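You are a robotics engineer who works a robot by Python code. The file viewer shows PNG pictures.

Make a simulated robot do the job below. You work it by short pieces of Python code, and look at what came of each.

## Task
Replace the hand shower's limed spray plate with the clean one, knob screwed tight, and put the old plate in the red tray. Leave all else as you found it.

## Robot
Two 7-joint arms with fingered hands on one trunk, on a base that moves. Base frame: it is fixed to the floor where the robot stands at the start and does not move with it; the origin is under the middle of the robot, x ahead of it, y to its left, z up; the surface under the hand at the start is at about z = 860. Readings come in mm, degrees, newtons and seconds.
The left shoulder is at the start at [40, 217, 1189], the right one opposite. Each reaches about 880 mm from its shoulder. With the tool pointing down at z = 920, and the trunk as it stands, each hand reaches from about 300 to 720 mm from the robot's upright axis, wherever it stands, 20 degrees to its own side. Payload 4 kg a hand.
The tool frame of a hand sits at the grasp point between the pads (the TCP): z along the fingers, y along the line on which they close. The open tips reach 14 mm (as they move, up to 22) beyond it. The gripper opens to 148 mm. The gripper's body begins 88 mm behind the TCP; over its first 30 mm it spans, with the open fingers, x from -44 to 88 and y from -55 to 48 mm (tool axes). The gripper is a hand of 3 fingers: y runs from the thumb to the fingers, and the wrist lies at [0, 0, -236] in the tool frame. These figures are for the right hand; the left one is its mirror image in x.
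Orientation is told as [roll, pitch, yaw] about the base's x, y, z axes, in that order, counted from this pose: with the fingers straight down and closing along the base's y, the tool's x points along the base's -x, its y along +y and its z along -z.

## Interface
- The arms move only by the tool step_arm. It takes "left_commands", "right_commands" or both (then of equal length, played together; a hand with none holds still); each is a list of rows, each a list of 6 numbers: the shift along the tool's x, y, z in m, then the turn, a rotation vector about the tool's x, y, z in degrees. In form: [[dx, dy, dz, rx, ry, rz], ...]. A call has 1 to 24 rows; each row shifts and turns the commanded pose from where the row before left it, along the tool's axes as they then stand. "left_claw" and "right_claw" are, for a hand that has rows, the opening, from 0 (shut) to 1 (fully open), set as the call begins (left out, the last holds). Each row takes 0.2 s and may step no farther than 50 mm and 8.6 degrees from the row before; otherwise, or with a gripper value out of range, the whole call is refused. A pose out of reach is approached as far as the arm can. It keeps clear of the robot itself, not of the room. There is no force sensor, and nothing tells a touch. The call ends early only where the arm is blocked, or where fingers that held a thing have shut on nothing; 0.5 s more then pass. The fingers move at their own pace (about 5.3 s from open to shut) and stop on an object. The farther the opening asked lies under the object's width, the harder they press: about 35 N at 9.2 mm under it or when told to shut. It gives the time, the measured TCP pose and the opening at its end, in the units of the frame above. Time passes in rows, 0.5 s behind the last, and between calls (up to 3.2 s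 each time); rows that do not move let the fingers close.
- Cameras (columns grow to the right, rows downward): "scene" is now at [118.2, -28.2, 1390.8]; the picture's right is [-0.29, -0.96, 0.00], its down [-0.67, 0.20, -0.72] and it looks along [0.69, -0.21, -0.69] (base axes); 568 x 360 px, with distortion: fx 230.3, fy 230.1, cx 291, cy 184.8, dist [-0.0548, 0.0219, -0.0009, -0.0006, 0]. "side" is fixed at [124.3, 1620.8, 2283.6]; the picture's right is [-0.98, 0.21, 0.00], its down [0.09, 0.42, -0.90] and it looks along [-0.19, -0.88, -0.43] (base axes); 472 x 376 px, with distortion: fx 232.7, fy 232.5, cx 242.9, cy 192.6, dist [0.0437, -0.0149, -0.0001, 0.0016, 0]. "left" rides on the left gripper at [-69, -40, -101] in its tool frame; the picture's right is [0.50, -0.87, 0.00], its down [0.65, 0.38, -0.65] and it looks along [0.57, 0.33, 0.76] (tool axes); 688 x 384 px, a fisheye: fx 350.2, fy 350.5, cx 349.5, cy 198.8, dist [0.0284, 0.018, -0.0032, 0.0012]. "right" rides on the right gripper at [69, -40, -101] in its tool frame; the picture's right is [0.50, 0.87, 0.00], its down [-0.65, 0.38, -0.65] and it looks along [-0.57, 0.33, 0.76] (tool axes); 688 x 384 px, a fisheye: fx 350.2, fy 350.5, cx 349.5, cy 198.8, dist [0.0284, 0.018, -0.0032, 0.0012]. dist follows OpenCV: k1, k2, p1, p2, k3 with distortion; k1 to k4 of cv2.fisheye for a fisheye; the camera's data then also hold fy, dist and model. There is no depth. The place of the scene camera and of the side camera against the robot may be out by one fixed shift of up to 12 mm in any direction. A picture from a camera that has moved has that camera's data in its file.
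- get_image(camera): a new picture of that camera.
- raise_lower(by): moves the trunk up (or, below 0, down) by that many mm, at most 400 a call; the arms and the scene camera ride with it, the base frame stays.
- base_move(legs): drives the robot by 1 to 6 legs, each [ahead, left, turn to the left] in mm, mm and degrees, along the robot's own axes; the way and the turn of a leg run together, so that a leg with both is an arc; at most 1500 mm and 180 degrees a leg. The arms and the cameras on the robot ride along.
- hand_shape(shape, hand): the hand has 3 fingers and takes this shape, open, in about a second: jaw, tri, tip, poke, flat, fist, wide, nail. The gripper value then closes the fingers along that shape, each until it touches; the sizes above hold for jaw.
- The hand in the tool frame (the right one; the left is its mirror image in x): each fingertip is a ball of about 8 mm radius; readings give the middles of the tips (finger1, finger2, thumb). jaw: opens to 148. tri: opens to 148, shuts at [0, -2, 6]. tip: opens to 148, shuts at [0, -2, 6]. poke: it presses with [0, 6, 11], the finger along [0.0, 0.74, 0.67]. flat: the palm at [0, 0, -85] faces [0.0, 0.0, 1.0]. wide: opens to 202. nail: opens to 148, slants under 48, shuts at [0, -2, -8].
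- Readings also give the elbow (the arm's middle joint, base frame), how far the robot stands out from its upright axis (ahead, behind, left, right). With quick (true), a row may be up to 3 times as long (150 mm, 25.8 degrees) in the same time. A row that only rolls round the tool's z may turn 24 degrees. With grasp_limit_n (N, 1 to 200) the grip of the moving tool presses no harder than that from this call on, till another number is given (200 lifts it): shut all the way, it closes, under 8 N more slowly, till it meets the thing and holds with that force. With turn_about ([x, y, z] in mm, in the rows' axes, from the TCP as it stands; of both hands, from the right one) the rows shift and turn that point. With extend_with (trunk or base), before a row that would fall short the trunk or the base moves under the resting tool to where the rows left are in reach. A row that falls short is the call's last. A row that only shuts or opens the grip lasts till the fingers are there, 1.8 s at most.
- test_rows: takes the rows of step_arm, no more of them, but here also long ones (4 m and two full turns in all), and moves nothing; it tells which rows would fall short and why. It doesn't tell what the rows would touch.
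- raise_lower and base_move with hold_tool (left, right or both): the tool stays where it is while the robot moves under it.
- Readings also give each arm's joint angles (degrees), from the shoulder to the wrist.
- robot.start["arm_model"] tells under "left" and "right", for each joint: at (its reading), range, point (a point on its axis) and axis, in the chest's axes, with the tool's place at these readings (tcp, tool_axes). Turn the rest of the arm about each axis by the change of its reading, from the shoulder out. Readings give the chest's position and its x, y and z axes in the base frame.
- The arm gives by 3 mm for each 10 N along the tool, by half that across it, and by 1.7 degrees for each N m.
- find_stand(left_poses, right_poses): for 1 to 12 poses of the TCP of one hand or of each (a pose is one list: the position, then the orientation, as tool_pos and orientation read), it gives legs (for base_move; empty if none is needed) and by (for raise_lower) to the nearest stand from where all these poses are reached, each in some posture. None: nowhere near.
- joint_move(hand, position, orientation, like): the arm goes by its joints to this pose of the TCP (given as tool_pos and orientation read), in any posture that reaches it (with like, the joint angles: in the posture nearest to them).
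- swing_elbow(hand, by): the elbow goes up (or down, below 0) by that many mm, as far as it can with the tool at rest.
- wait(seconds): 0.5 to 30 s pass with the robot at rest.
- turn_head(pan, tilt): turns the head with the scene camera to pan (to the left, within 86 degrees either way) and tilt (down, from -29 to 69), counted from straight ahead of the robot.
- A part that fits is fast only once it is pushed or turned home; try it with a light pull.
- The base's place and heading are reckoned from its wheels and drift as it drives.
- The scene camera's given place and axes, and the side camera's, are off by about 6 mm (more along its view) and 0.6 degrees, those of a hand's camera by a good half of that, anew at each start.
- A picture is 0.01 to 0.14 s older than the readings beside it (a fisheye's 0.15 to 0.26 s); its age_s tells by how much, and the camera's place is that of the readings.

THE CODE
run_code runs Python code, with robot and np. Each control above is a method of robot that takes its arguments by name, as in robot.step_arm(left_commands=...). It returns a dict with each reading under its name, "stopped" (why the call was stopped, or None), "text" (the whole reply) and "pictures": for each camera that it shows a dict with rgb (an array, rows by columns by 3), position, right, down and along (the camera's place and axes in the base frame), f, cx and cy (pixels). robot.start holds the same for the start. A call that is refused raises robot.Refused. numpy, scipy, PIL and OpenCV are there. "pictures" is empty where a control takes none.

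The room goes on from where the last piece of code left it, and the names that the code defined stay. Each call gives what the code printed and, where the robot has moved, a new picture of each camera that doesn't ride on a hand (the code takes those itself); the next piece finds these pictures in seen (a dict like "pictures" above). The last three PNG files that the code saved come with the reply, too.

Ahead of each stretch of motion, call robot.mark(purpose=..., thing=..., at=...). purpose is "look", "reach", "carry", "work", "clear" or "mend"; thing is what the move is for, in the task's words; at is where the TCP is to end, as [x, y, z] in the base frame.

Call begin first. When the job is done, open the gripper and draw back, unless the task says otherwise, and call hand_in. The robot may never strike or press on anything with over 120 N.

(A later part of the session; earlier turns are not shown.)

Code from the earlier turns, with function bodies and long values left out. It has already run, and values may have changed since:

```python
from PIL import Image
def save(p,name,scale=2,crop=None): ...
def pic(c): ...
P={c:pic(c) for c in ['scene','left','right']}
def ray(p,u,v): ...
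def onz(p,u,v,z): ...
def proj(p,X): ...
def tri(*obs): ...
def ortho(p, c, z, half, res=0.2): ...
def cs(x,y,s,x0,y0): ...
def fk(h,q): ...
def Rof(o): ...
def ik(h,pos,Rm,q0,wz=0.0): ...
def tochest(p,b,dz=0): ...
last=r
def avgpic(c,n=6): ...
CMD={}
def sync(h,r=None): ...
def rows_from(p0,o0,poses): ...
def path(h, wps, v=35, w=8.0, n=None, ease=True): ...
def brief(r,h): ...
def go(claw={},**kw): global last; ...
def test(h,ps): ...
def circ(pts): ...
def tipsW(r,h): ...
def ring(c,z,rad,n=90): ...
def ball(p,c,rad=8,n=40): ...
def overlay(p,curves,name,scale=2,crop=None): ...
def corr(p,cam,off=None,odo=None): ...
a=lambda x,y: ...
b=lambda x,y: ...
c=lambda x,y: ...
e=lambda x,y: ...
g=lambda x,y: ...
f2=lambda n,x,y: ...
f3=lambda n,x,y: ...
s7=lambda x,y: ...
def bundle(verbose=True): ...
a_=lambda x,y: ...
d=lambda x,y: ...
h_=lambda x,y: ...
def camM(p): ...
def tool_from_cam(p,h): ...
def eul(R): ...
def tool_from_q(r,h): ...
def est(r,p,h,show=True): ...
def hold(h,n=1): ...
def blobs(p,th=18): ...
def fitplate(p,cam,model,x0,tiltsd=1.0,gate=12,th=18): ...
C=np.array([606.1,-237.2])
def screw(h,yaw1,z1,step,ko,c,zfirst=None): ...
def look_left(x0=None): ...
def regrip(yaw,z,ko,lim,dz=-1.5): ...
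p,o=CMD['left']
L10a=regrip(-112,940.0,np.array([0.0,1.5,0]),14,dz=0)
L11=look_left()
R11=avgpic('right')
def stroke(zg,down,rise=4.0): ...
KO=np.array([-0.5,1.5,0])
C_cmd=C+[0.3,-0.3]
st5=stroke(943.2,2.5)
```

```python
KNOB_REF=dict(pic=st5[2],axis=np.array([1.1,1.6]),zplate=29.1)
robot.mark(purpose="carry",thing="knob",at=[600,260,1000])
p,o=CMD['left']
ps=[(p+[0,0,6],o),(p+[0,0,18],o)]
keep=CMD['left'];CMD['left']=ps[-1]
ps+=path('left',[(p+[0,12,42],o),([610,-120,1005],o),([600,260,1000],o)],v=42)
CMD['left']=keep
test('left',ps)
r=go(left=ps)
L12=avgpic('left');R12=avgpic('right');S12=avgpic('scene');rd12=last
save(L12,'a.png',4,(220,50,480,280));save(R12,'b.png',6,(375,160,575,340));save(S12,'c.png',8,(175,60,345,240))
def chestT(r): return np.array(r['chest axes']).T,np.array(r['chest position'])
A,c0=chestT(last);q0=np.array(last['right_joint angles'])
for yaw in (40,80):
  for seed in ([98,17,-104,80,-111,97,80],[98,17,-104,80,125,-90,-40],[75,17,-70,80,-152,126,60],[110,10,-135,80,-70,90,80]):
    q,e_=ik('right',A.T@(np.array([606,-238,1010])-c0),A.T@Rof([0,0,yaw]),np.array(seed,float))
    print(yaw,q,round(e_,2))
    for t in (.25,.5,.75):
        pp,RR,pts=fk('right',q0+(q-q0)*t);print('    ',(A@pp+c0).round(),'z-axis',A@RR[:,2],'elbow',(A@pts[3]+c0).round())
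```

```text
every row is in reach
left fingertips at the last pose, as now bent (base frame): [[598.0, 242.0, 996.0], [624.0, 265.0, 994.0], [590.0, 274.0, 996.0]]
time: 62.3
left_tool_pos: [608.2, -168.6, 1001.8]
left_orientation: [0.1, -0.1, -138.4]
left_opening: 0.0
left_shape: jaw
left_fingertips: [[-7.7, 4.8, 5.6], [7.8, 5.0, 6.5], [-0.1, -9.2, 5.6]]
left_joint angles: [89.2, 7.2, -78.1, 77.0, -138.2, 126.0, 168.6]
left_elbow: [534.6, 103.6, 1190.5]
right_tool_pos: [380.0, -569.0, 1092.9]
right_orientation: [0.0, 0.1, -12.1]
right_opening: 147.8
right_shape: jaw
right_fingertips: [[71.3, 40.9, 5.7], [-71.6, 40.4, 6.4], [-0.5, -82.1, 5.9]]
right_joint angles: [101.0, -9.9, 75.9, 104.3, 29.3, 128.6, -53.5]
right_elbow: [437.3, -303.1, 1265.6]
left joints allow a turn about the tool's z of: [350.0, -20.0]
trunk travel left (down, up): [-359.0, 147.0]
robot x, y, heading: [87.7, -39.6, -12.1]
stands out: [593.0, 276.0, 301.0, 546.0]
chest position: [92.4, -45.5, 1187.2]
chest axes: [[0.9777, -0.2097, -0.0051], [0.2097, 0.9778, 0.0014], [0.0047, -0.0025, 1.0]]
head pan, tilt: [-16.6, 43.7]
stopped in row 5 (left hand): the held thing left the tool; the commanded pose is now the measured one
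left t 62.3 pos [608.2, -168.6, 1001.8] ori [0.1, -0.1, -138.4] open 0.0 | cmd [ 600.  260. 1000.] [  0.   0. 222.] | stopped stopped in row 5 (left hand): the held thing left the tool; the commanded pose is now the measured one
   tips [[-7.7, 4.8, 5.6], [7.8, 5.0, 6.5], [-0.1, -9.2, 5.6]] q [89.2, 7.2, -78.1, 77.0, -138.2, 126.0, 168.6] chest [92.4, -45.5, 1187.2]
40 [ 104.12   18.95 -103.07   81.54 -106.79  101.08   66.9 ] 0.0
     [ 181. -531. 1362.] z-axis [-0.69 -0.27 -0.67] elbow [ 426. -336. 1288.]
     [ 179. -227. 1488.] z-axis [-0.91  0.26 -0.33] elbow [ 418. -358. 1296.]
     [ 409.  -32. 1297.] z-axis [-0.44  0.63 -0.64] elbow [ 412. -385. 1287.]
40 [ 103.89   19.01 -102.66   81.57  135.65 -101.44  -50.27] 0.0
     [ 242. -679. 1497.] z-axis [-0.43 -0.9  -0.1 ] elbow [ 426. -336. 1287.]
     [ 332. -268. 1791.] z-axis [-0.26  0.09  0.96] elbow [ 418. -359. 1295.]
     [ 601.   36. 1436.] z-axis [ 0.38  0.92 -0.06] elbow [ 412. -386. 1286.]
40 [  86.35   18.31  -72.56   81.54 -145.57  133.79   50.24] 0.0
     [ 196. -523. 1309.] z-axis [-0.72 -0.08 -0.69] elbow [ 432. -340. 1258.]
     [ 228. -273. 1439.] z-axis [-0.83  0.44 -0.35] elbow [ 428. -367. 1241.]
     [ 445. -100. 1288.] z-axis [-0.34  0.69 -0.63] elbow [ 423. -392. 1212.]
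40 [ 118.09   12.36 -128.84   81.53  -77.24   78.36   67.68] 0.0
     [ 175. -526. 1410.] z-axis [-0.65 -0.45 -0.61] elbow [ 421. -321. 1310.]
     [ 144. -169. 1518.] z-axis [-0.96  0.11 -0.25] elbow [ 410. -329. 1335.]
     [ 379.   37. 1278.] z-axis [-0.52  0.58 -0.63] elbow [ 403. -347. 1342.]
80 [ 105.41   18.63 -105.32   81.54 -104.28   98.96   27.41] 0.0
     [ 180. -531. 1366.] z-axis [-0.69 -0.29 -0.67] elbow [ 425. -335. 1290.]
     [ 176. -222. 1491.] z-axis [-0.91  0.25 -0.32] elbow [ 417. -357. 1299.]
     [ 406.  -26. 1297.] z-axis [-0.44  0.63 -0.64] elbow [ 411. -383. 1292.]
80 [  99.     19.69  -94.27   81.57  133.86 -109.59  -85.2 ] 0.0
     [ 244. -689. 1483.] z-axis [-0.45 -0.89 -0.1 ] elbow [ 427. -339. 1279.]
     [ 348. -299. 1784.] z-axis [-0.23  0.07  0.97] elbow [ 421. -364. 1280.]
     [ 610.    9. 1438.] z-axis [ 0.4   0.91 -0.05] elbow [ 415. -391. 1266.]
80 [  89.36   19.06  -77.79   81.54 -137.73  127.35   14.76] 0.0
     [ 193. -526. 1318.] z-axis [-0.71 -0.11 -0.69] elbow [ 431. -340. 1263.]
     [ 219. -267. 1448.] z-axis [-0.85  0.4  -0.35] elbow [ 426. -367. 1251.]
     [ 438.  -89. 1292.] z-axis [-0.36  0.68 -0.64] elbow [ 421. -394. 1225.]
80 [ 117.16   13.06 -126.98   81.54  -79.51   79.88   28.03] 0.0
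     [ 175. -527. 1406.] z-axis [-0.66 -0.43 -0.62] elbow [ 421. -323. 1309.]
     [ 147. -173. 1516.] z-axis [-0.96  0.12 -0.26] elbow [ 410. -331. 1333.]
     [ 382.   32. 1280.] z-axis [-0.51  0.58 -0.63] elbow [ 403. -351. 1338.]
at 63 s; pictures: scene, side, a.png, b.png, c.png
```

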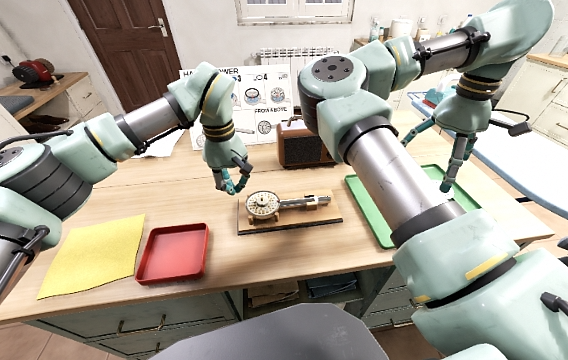

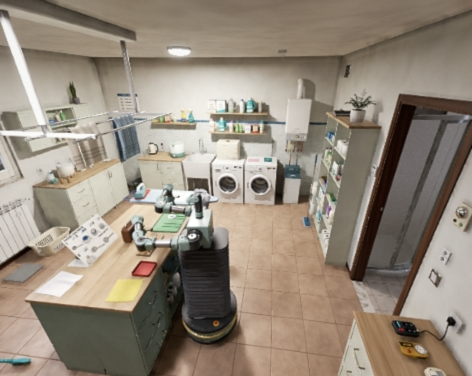

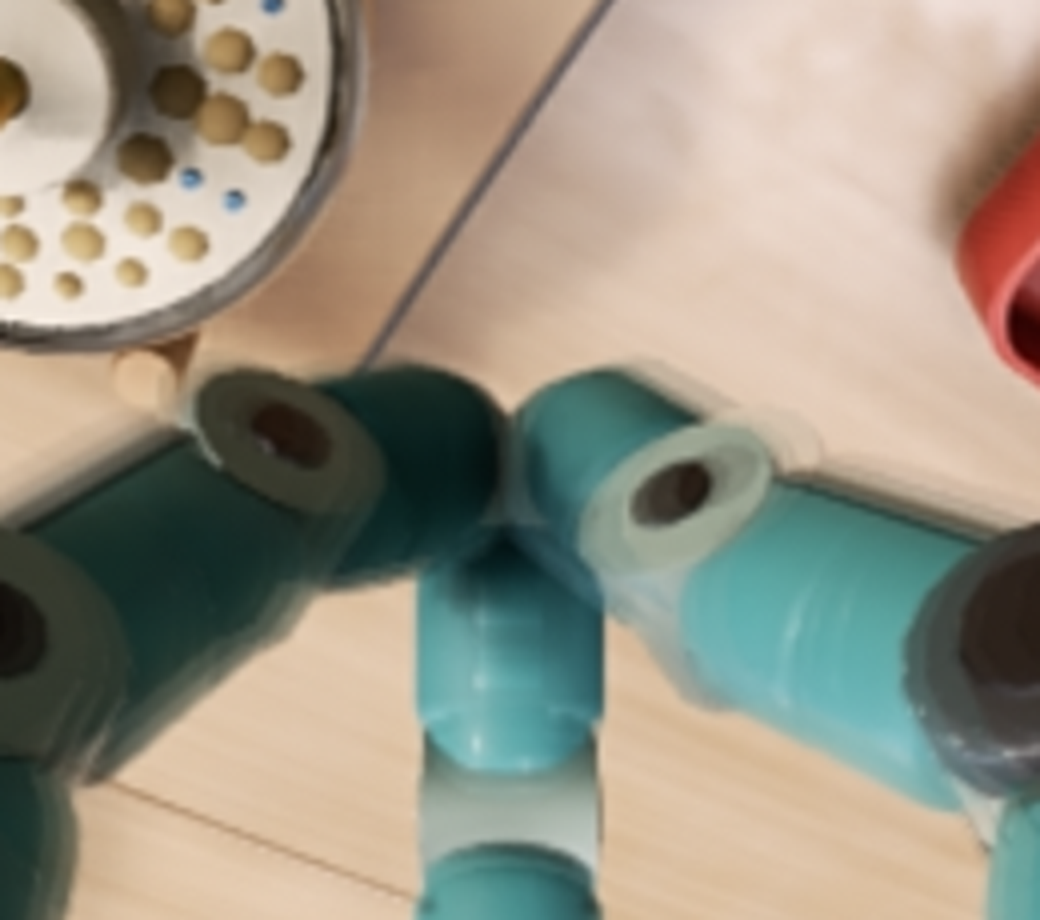

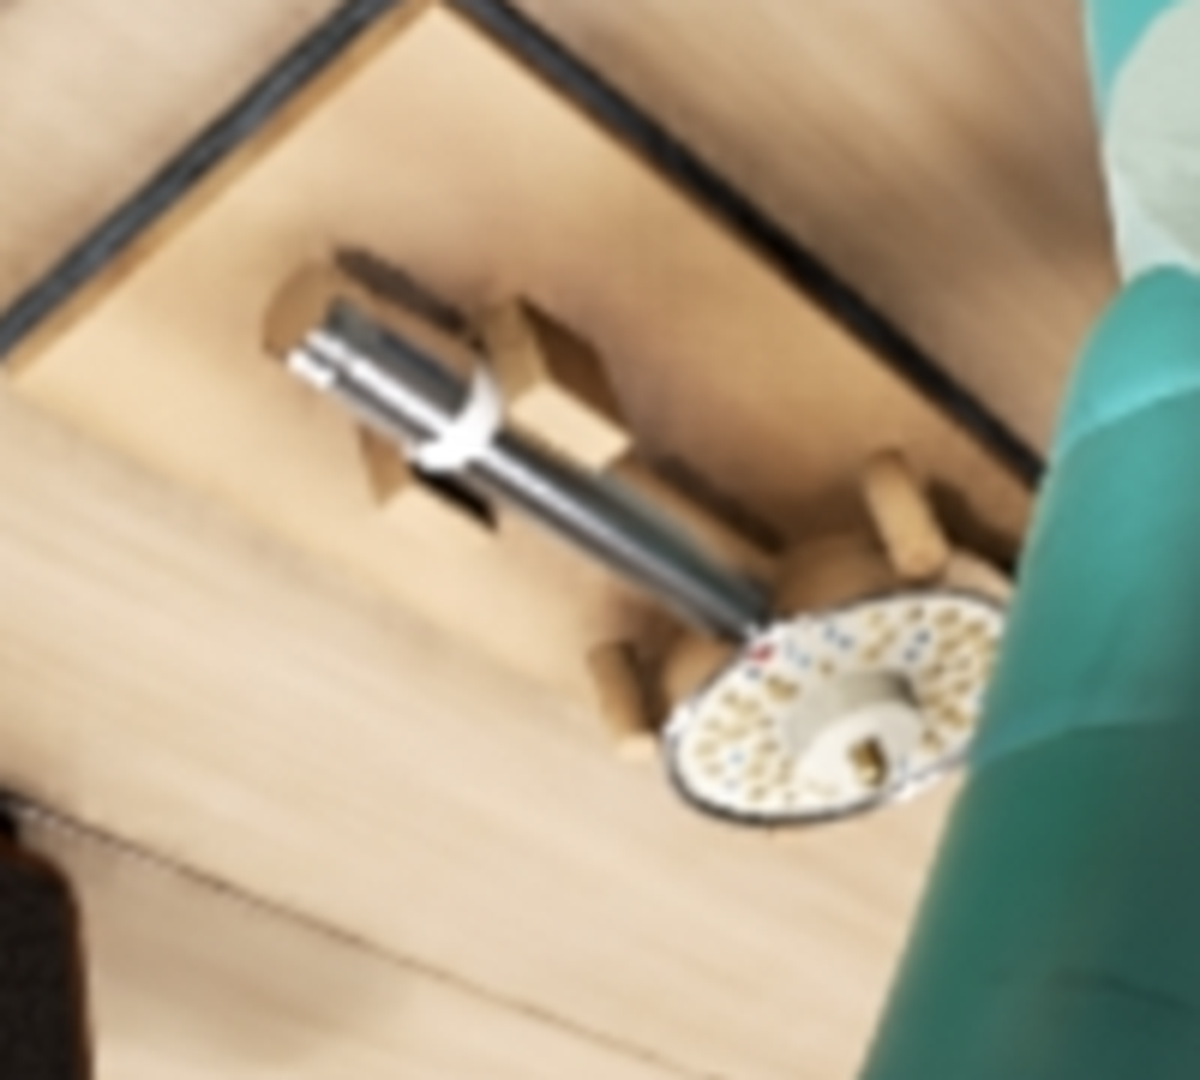

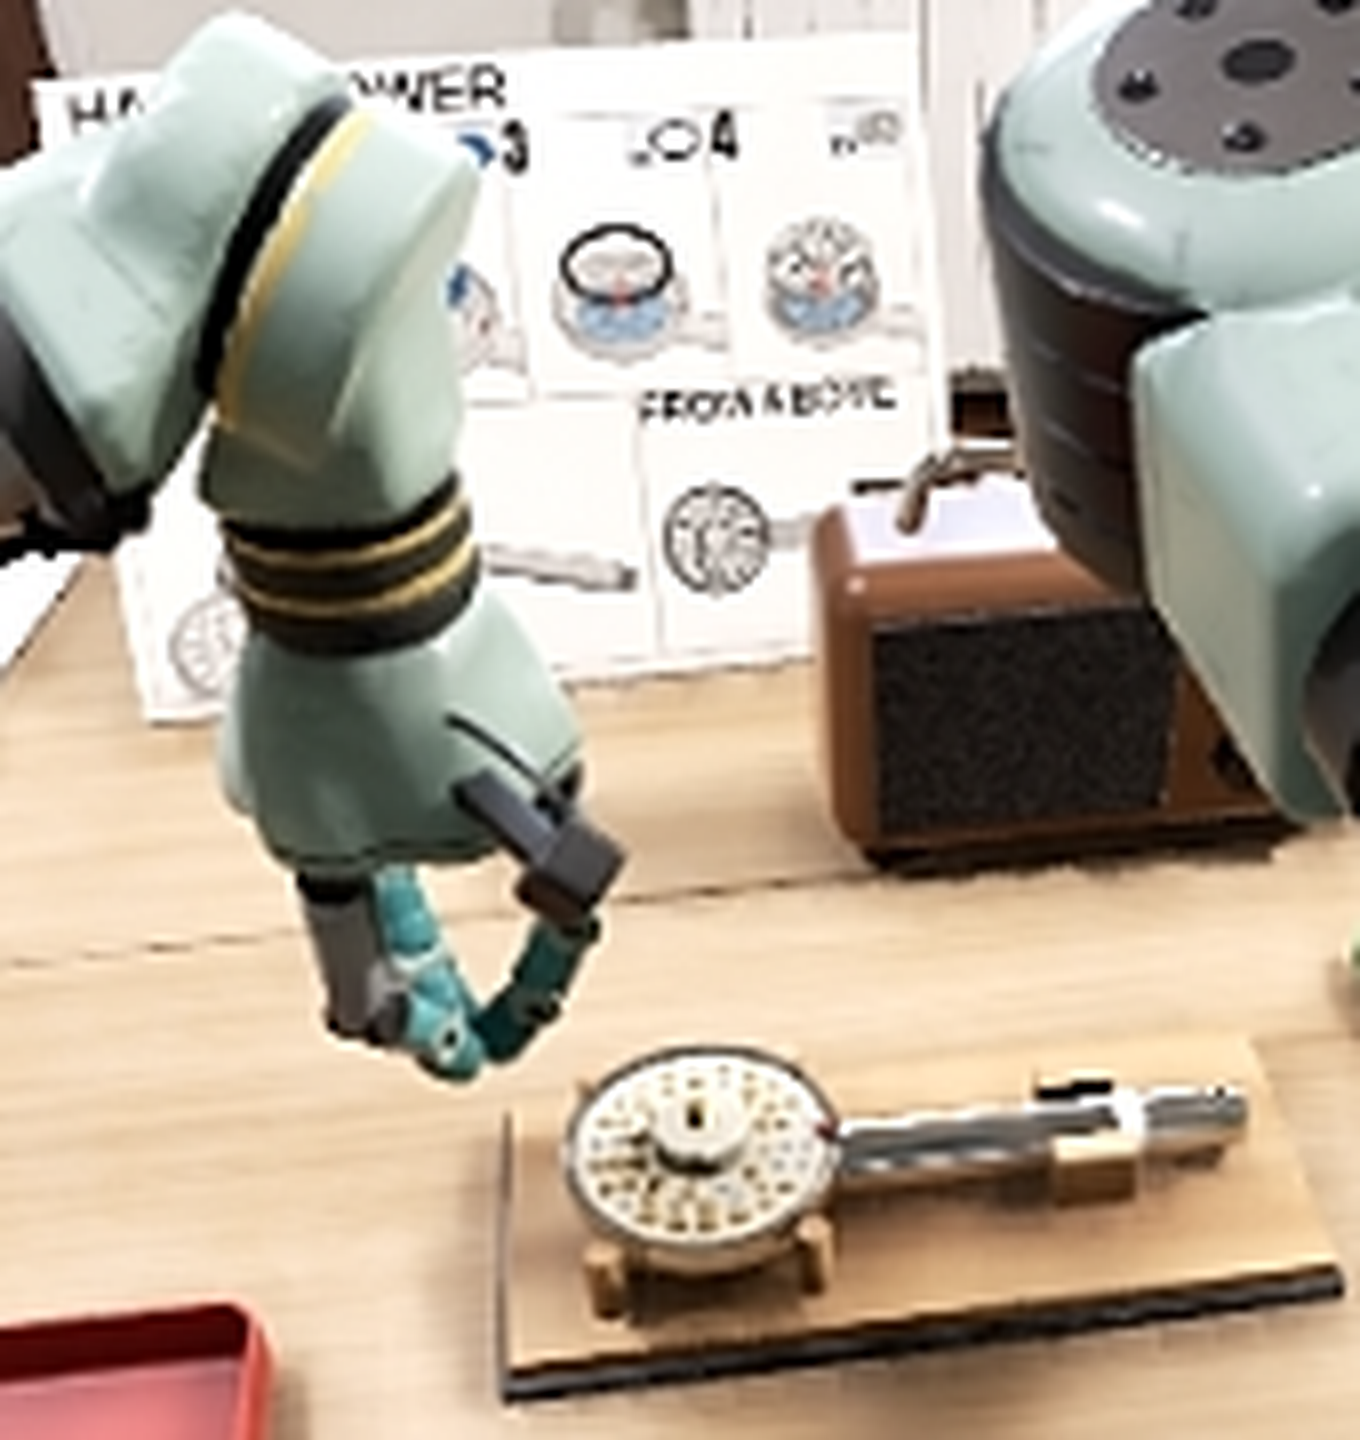

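```python
sync('left');CMD['left'][1][2]+=360
L13=avgpic('left');R13=avgpic('right');S13=avgpic('scene');D13=avgpic('side')
save(S13,'scene.png',3);save(L13,'left.png');save(R13,'right.png')
```

```text
at 63 s; pictures: scene.png, left.png, right.png
```

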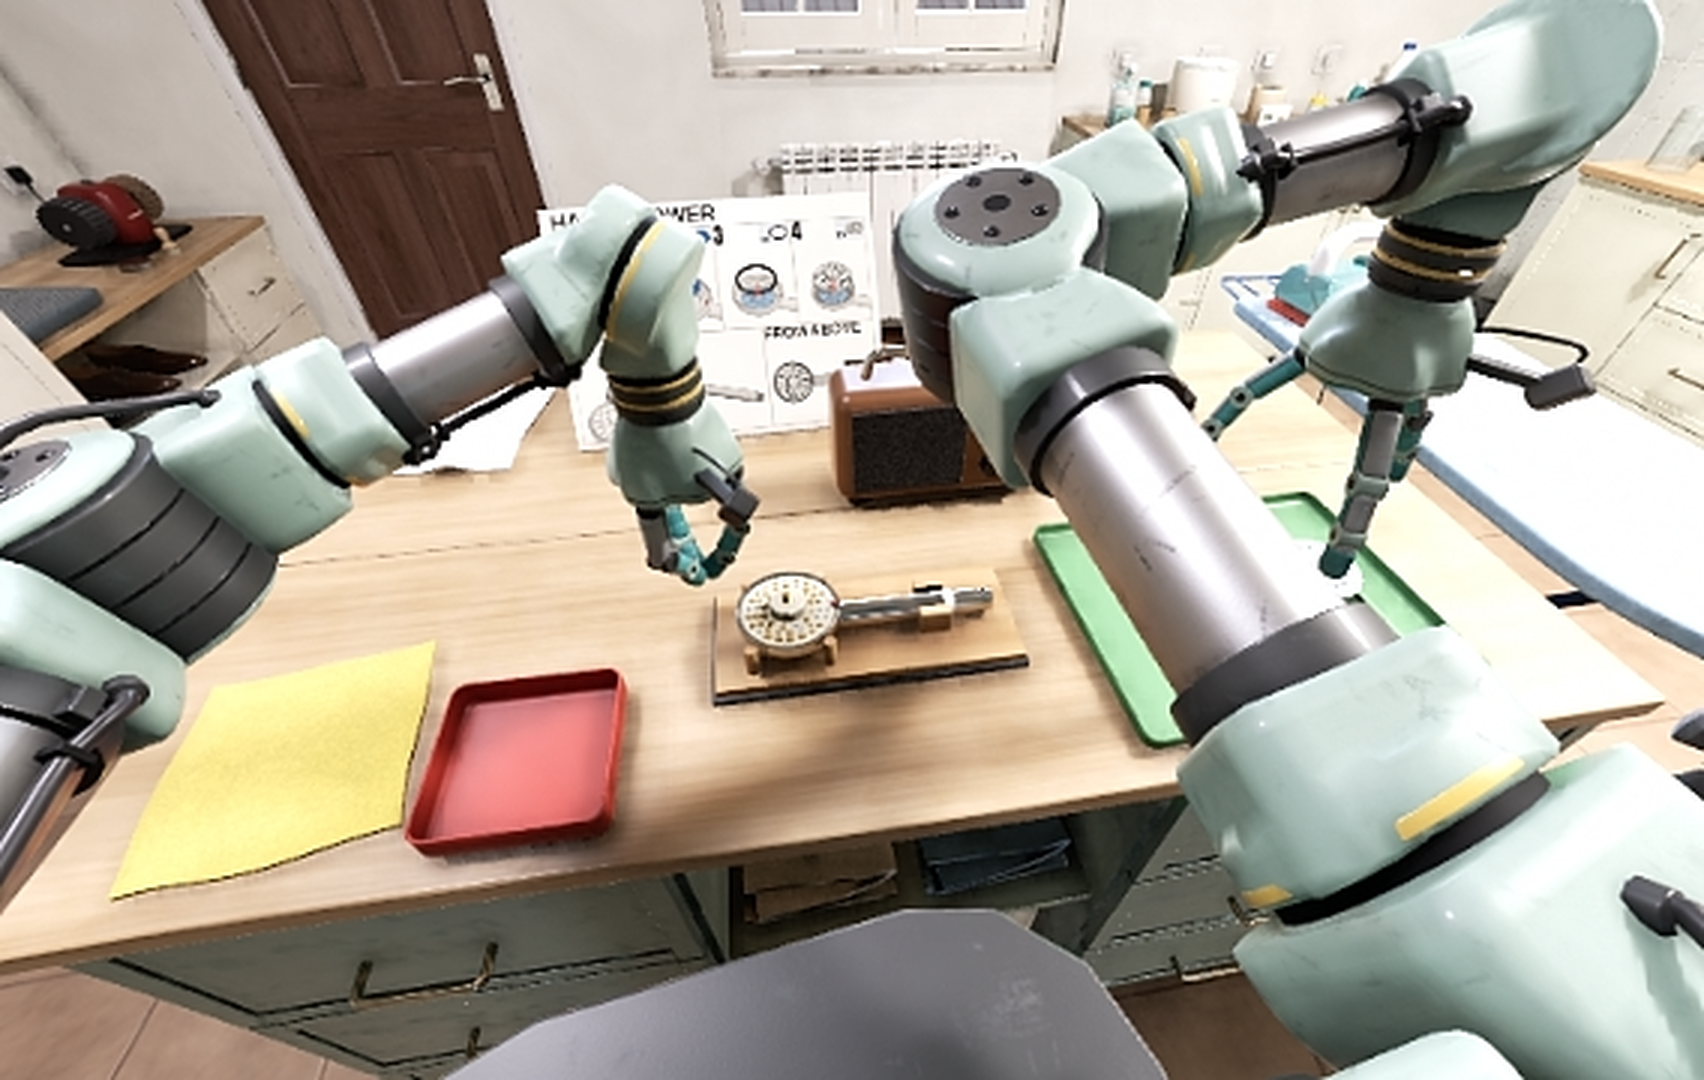

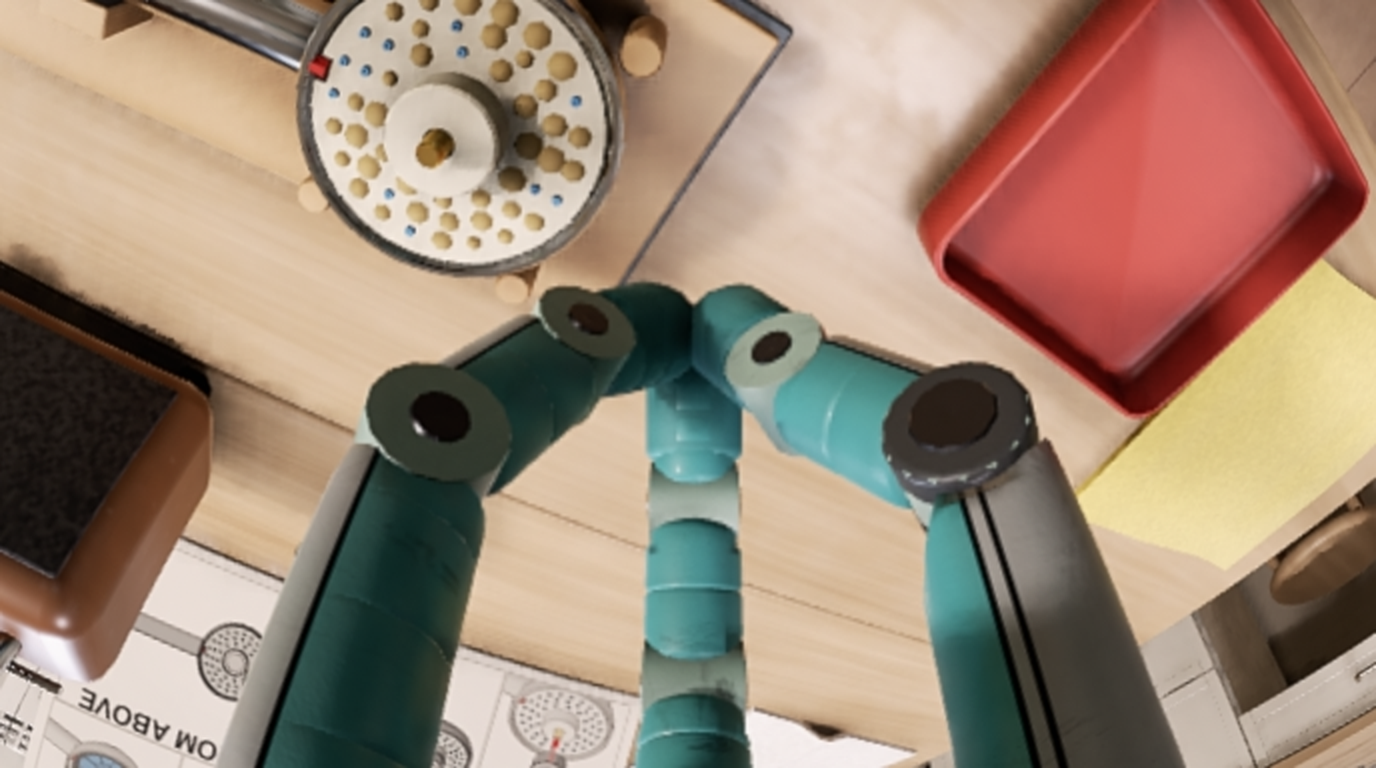

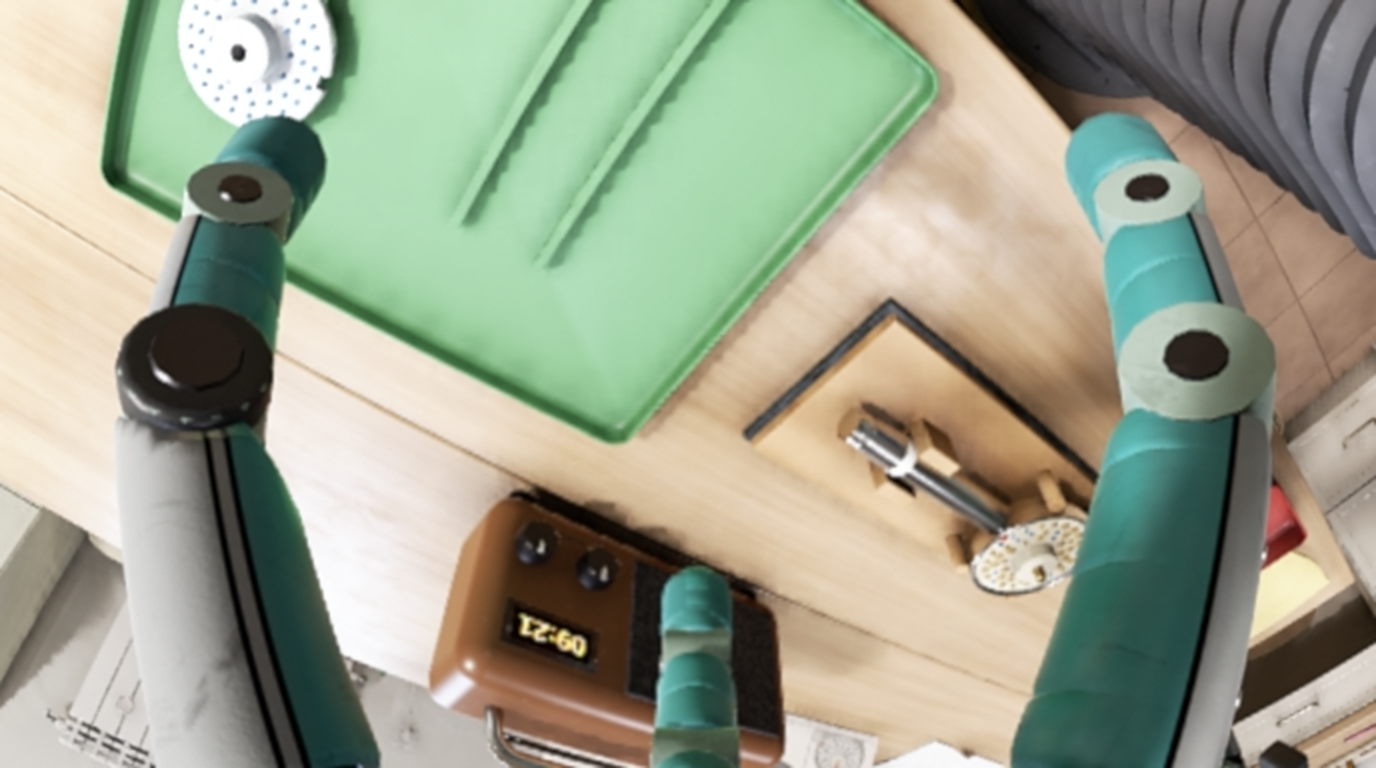

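```python
save(D13,'a.png',4)
save(D13,'b.png',7,(20,200,270,376))
df=np.abs(D13['rgb'].astype(float)-P['side']['rgb']*(D13['rgb'].mean()/P['side']['rgb'].mean()))
save({'rgb':np.clip(df*4,0,255).astype(np.uint8)},'c.png',4)
```

```text
at 63 s; pictures: a.png, b.png, c.png
```

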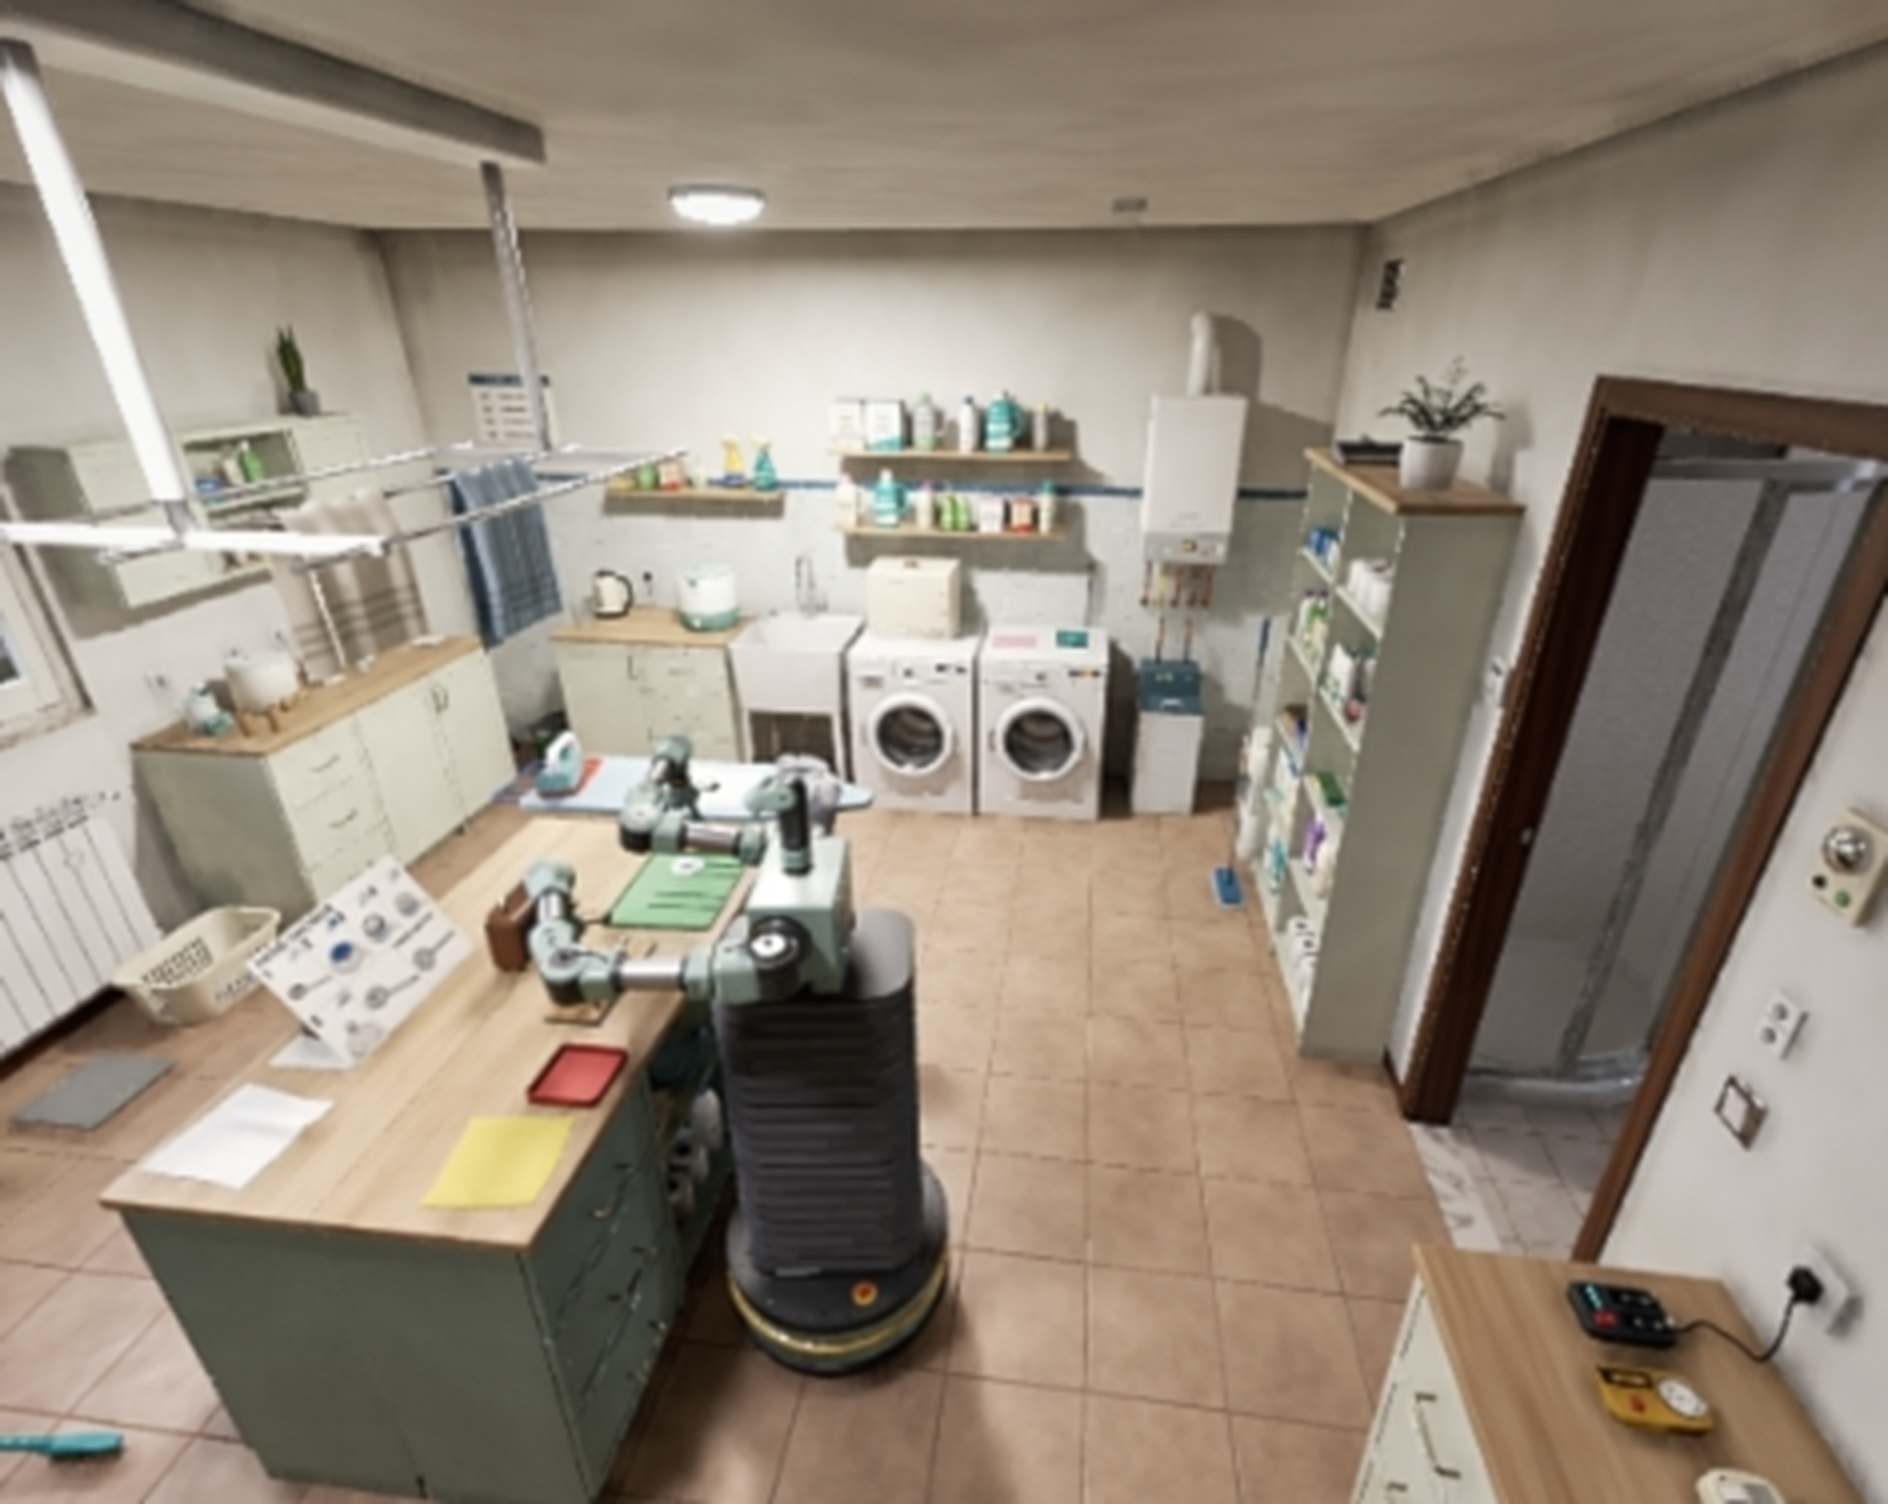

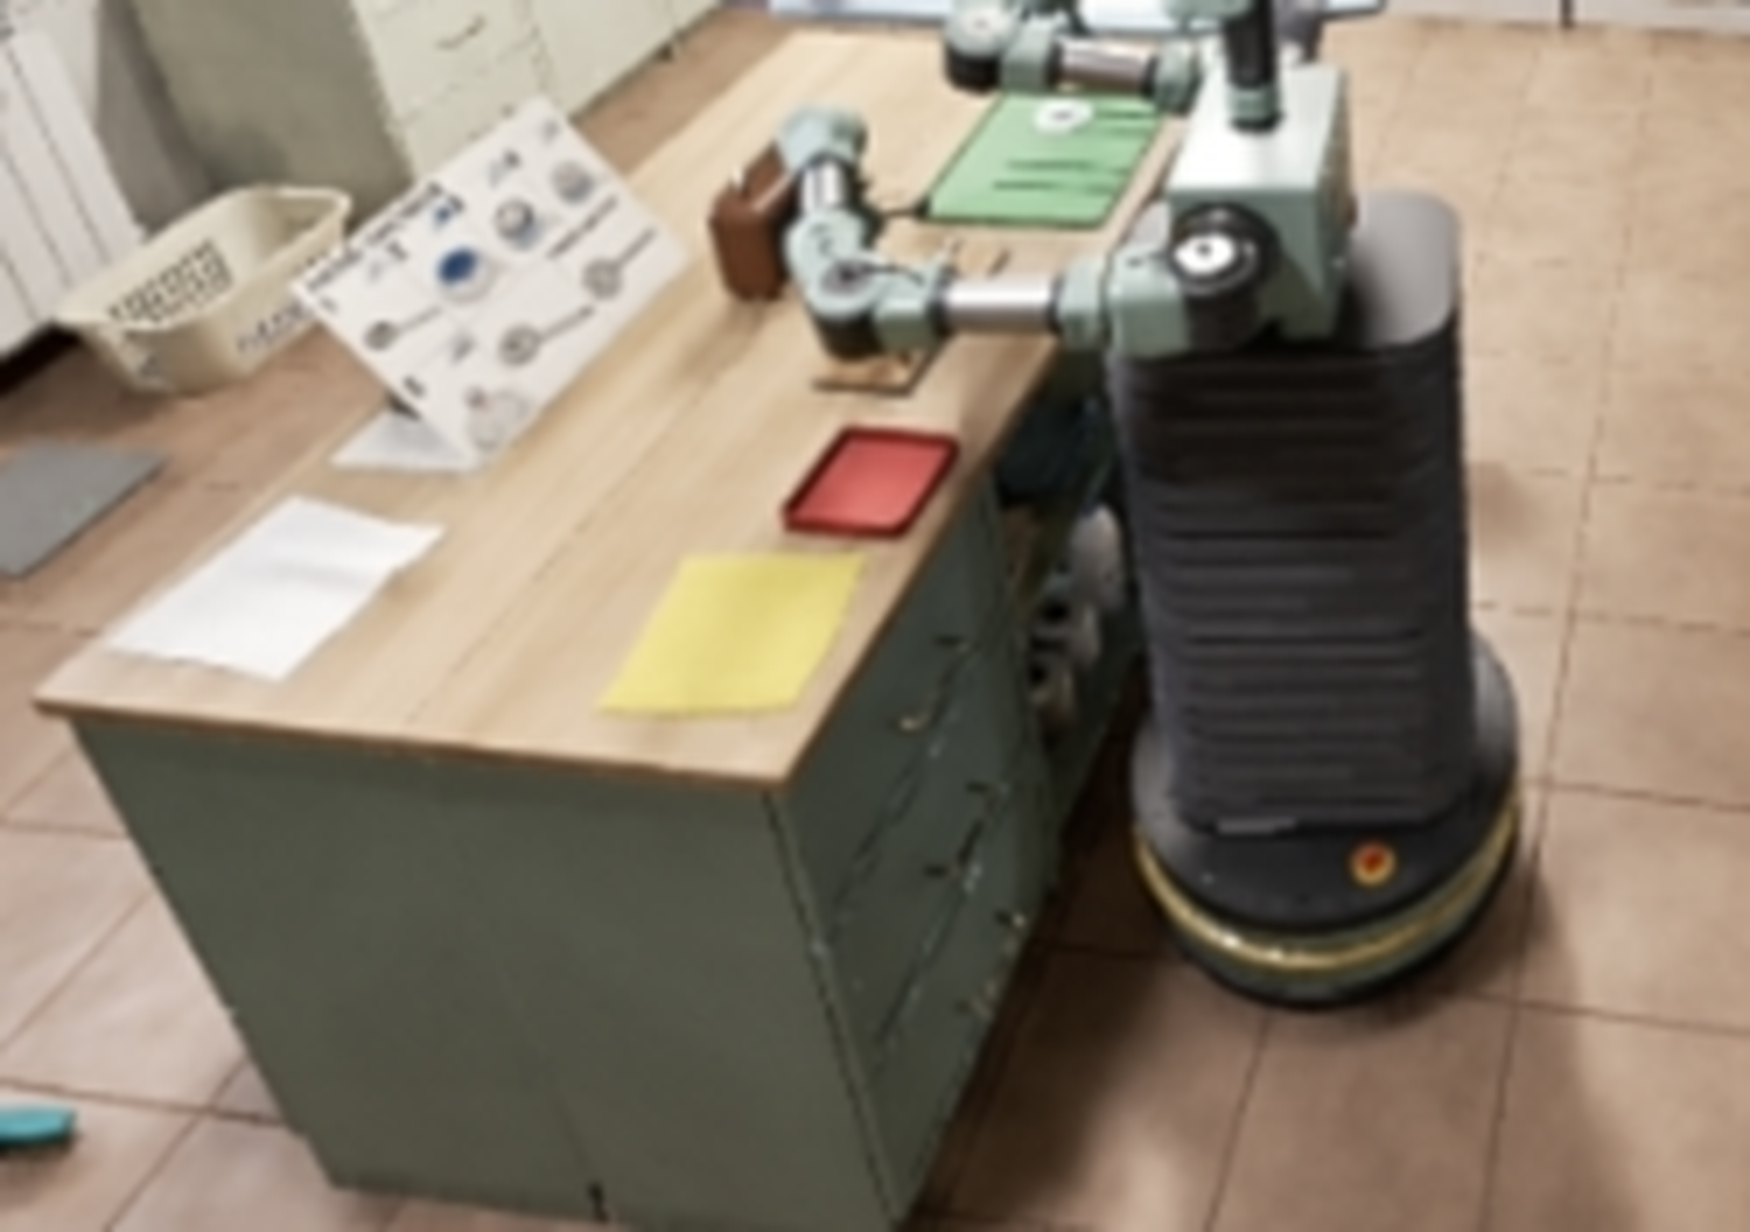

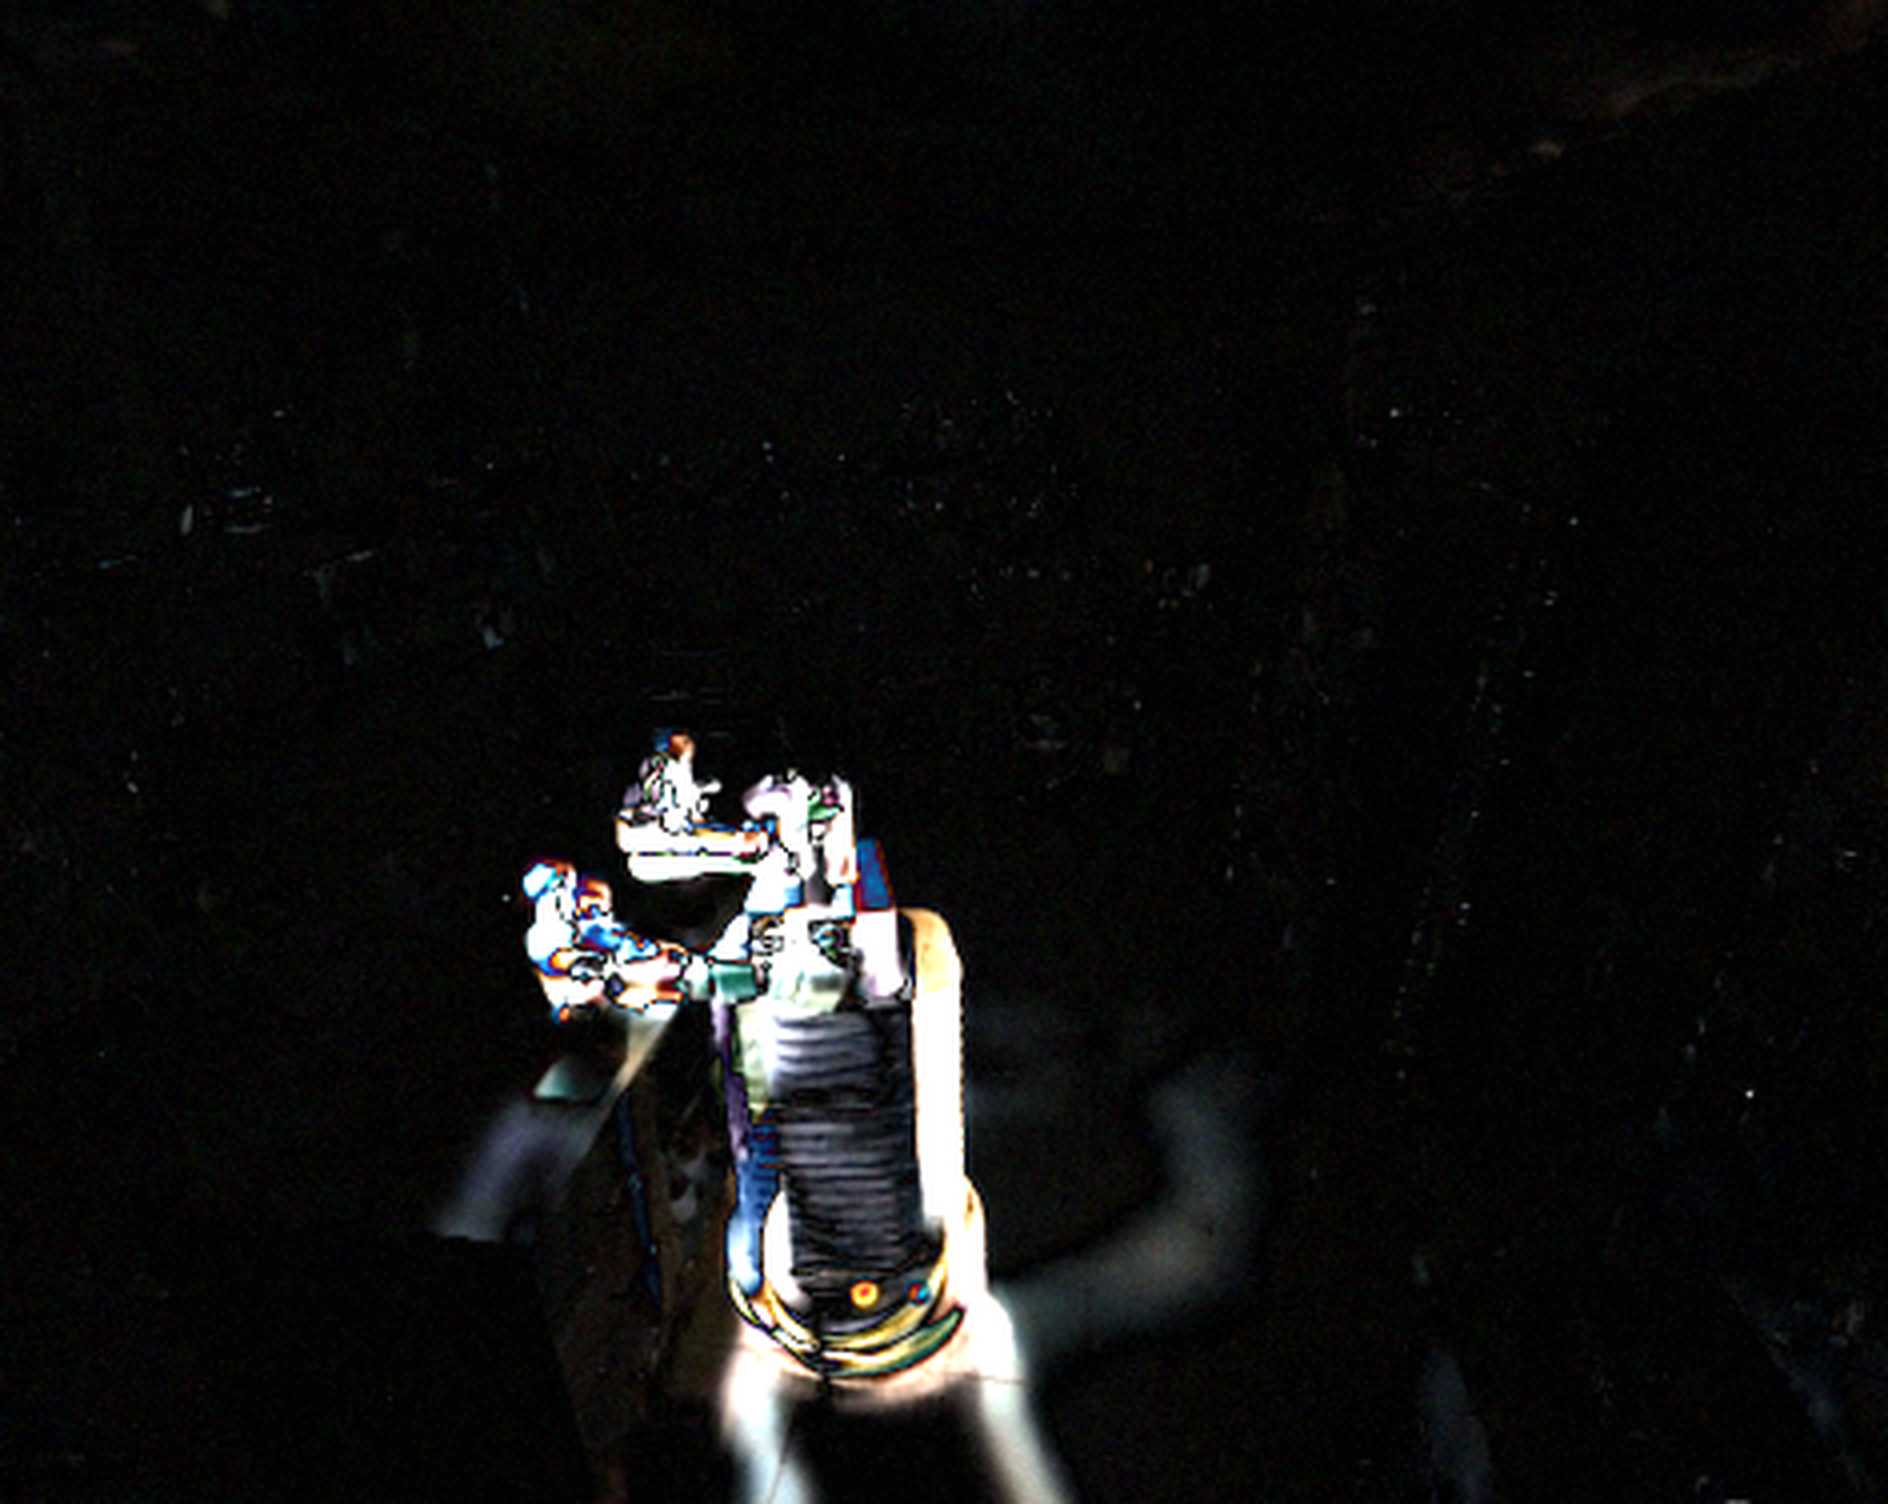

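```python
L13c=corr(L13,'left');R13c=corr(R13,'right');S13c=corr(S13,'scene')
print(onz(L13c,148,275,872))
ims=[ortho(p,(720,-230),872,420,1.0) for p in (L13c,R13c,S13c,D13)]
Image.fromarray(np.vstack([np.hstack(ims[:2]),np.hstack(ims[2:])])).save('a.png')
save(L13,'b.png',6,(80,60,340,330))
print(robot.get_image(camera='scene')['taken'])
```

```text
[ 897.44 -358.86  872.  ]
at 63 s; pictures: a.png, b.png
```

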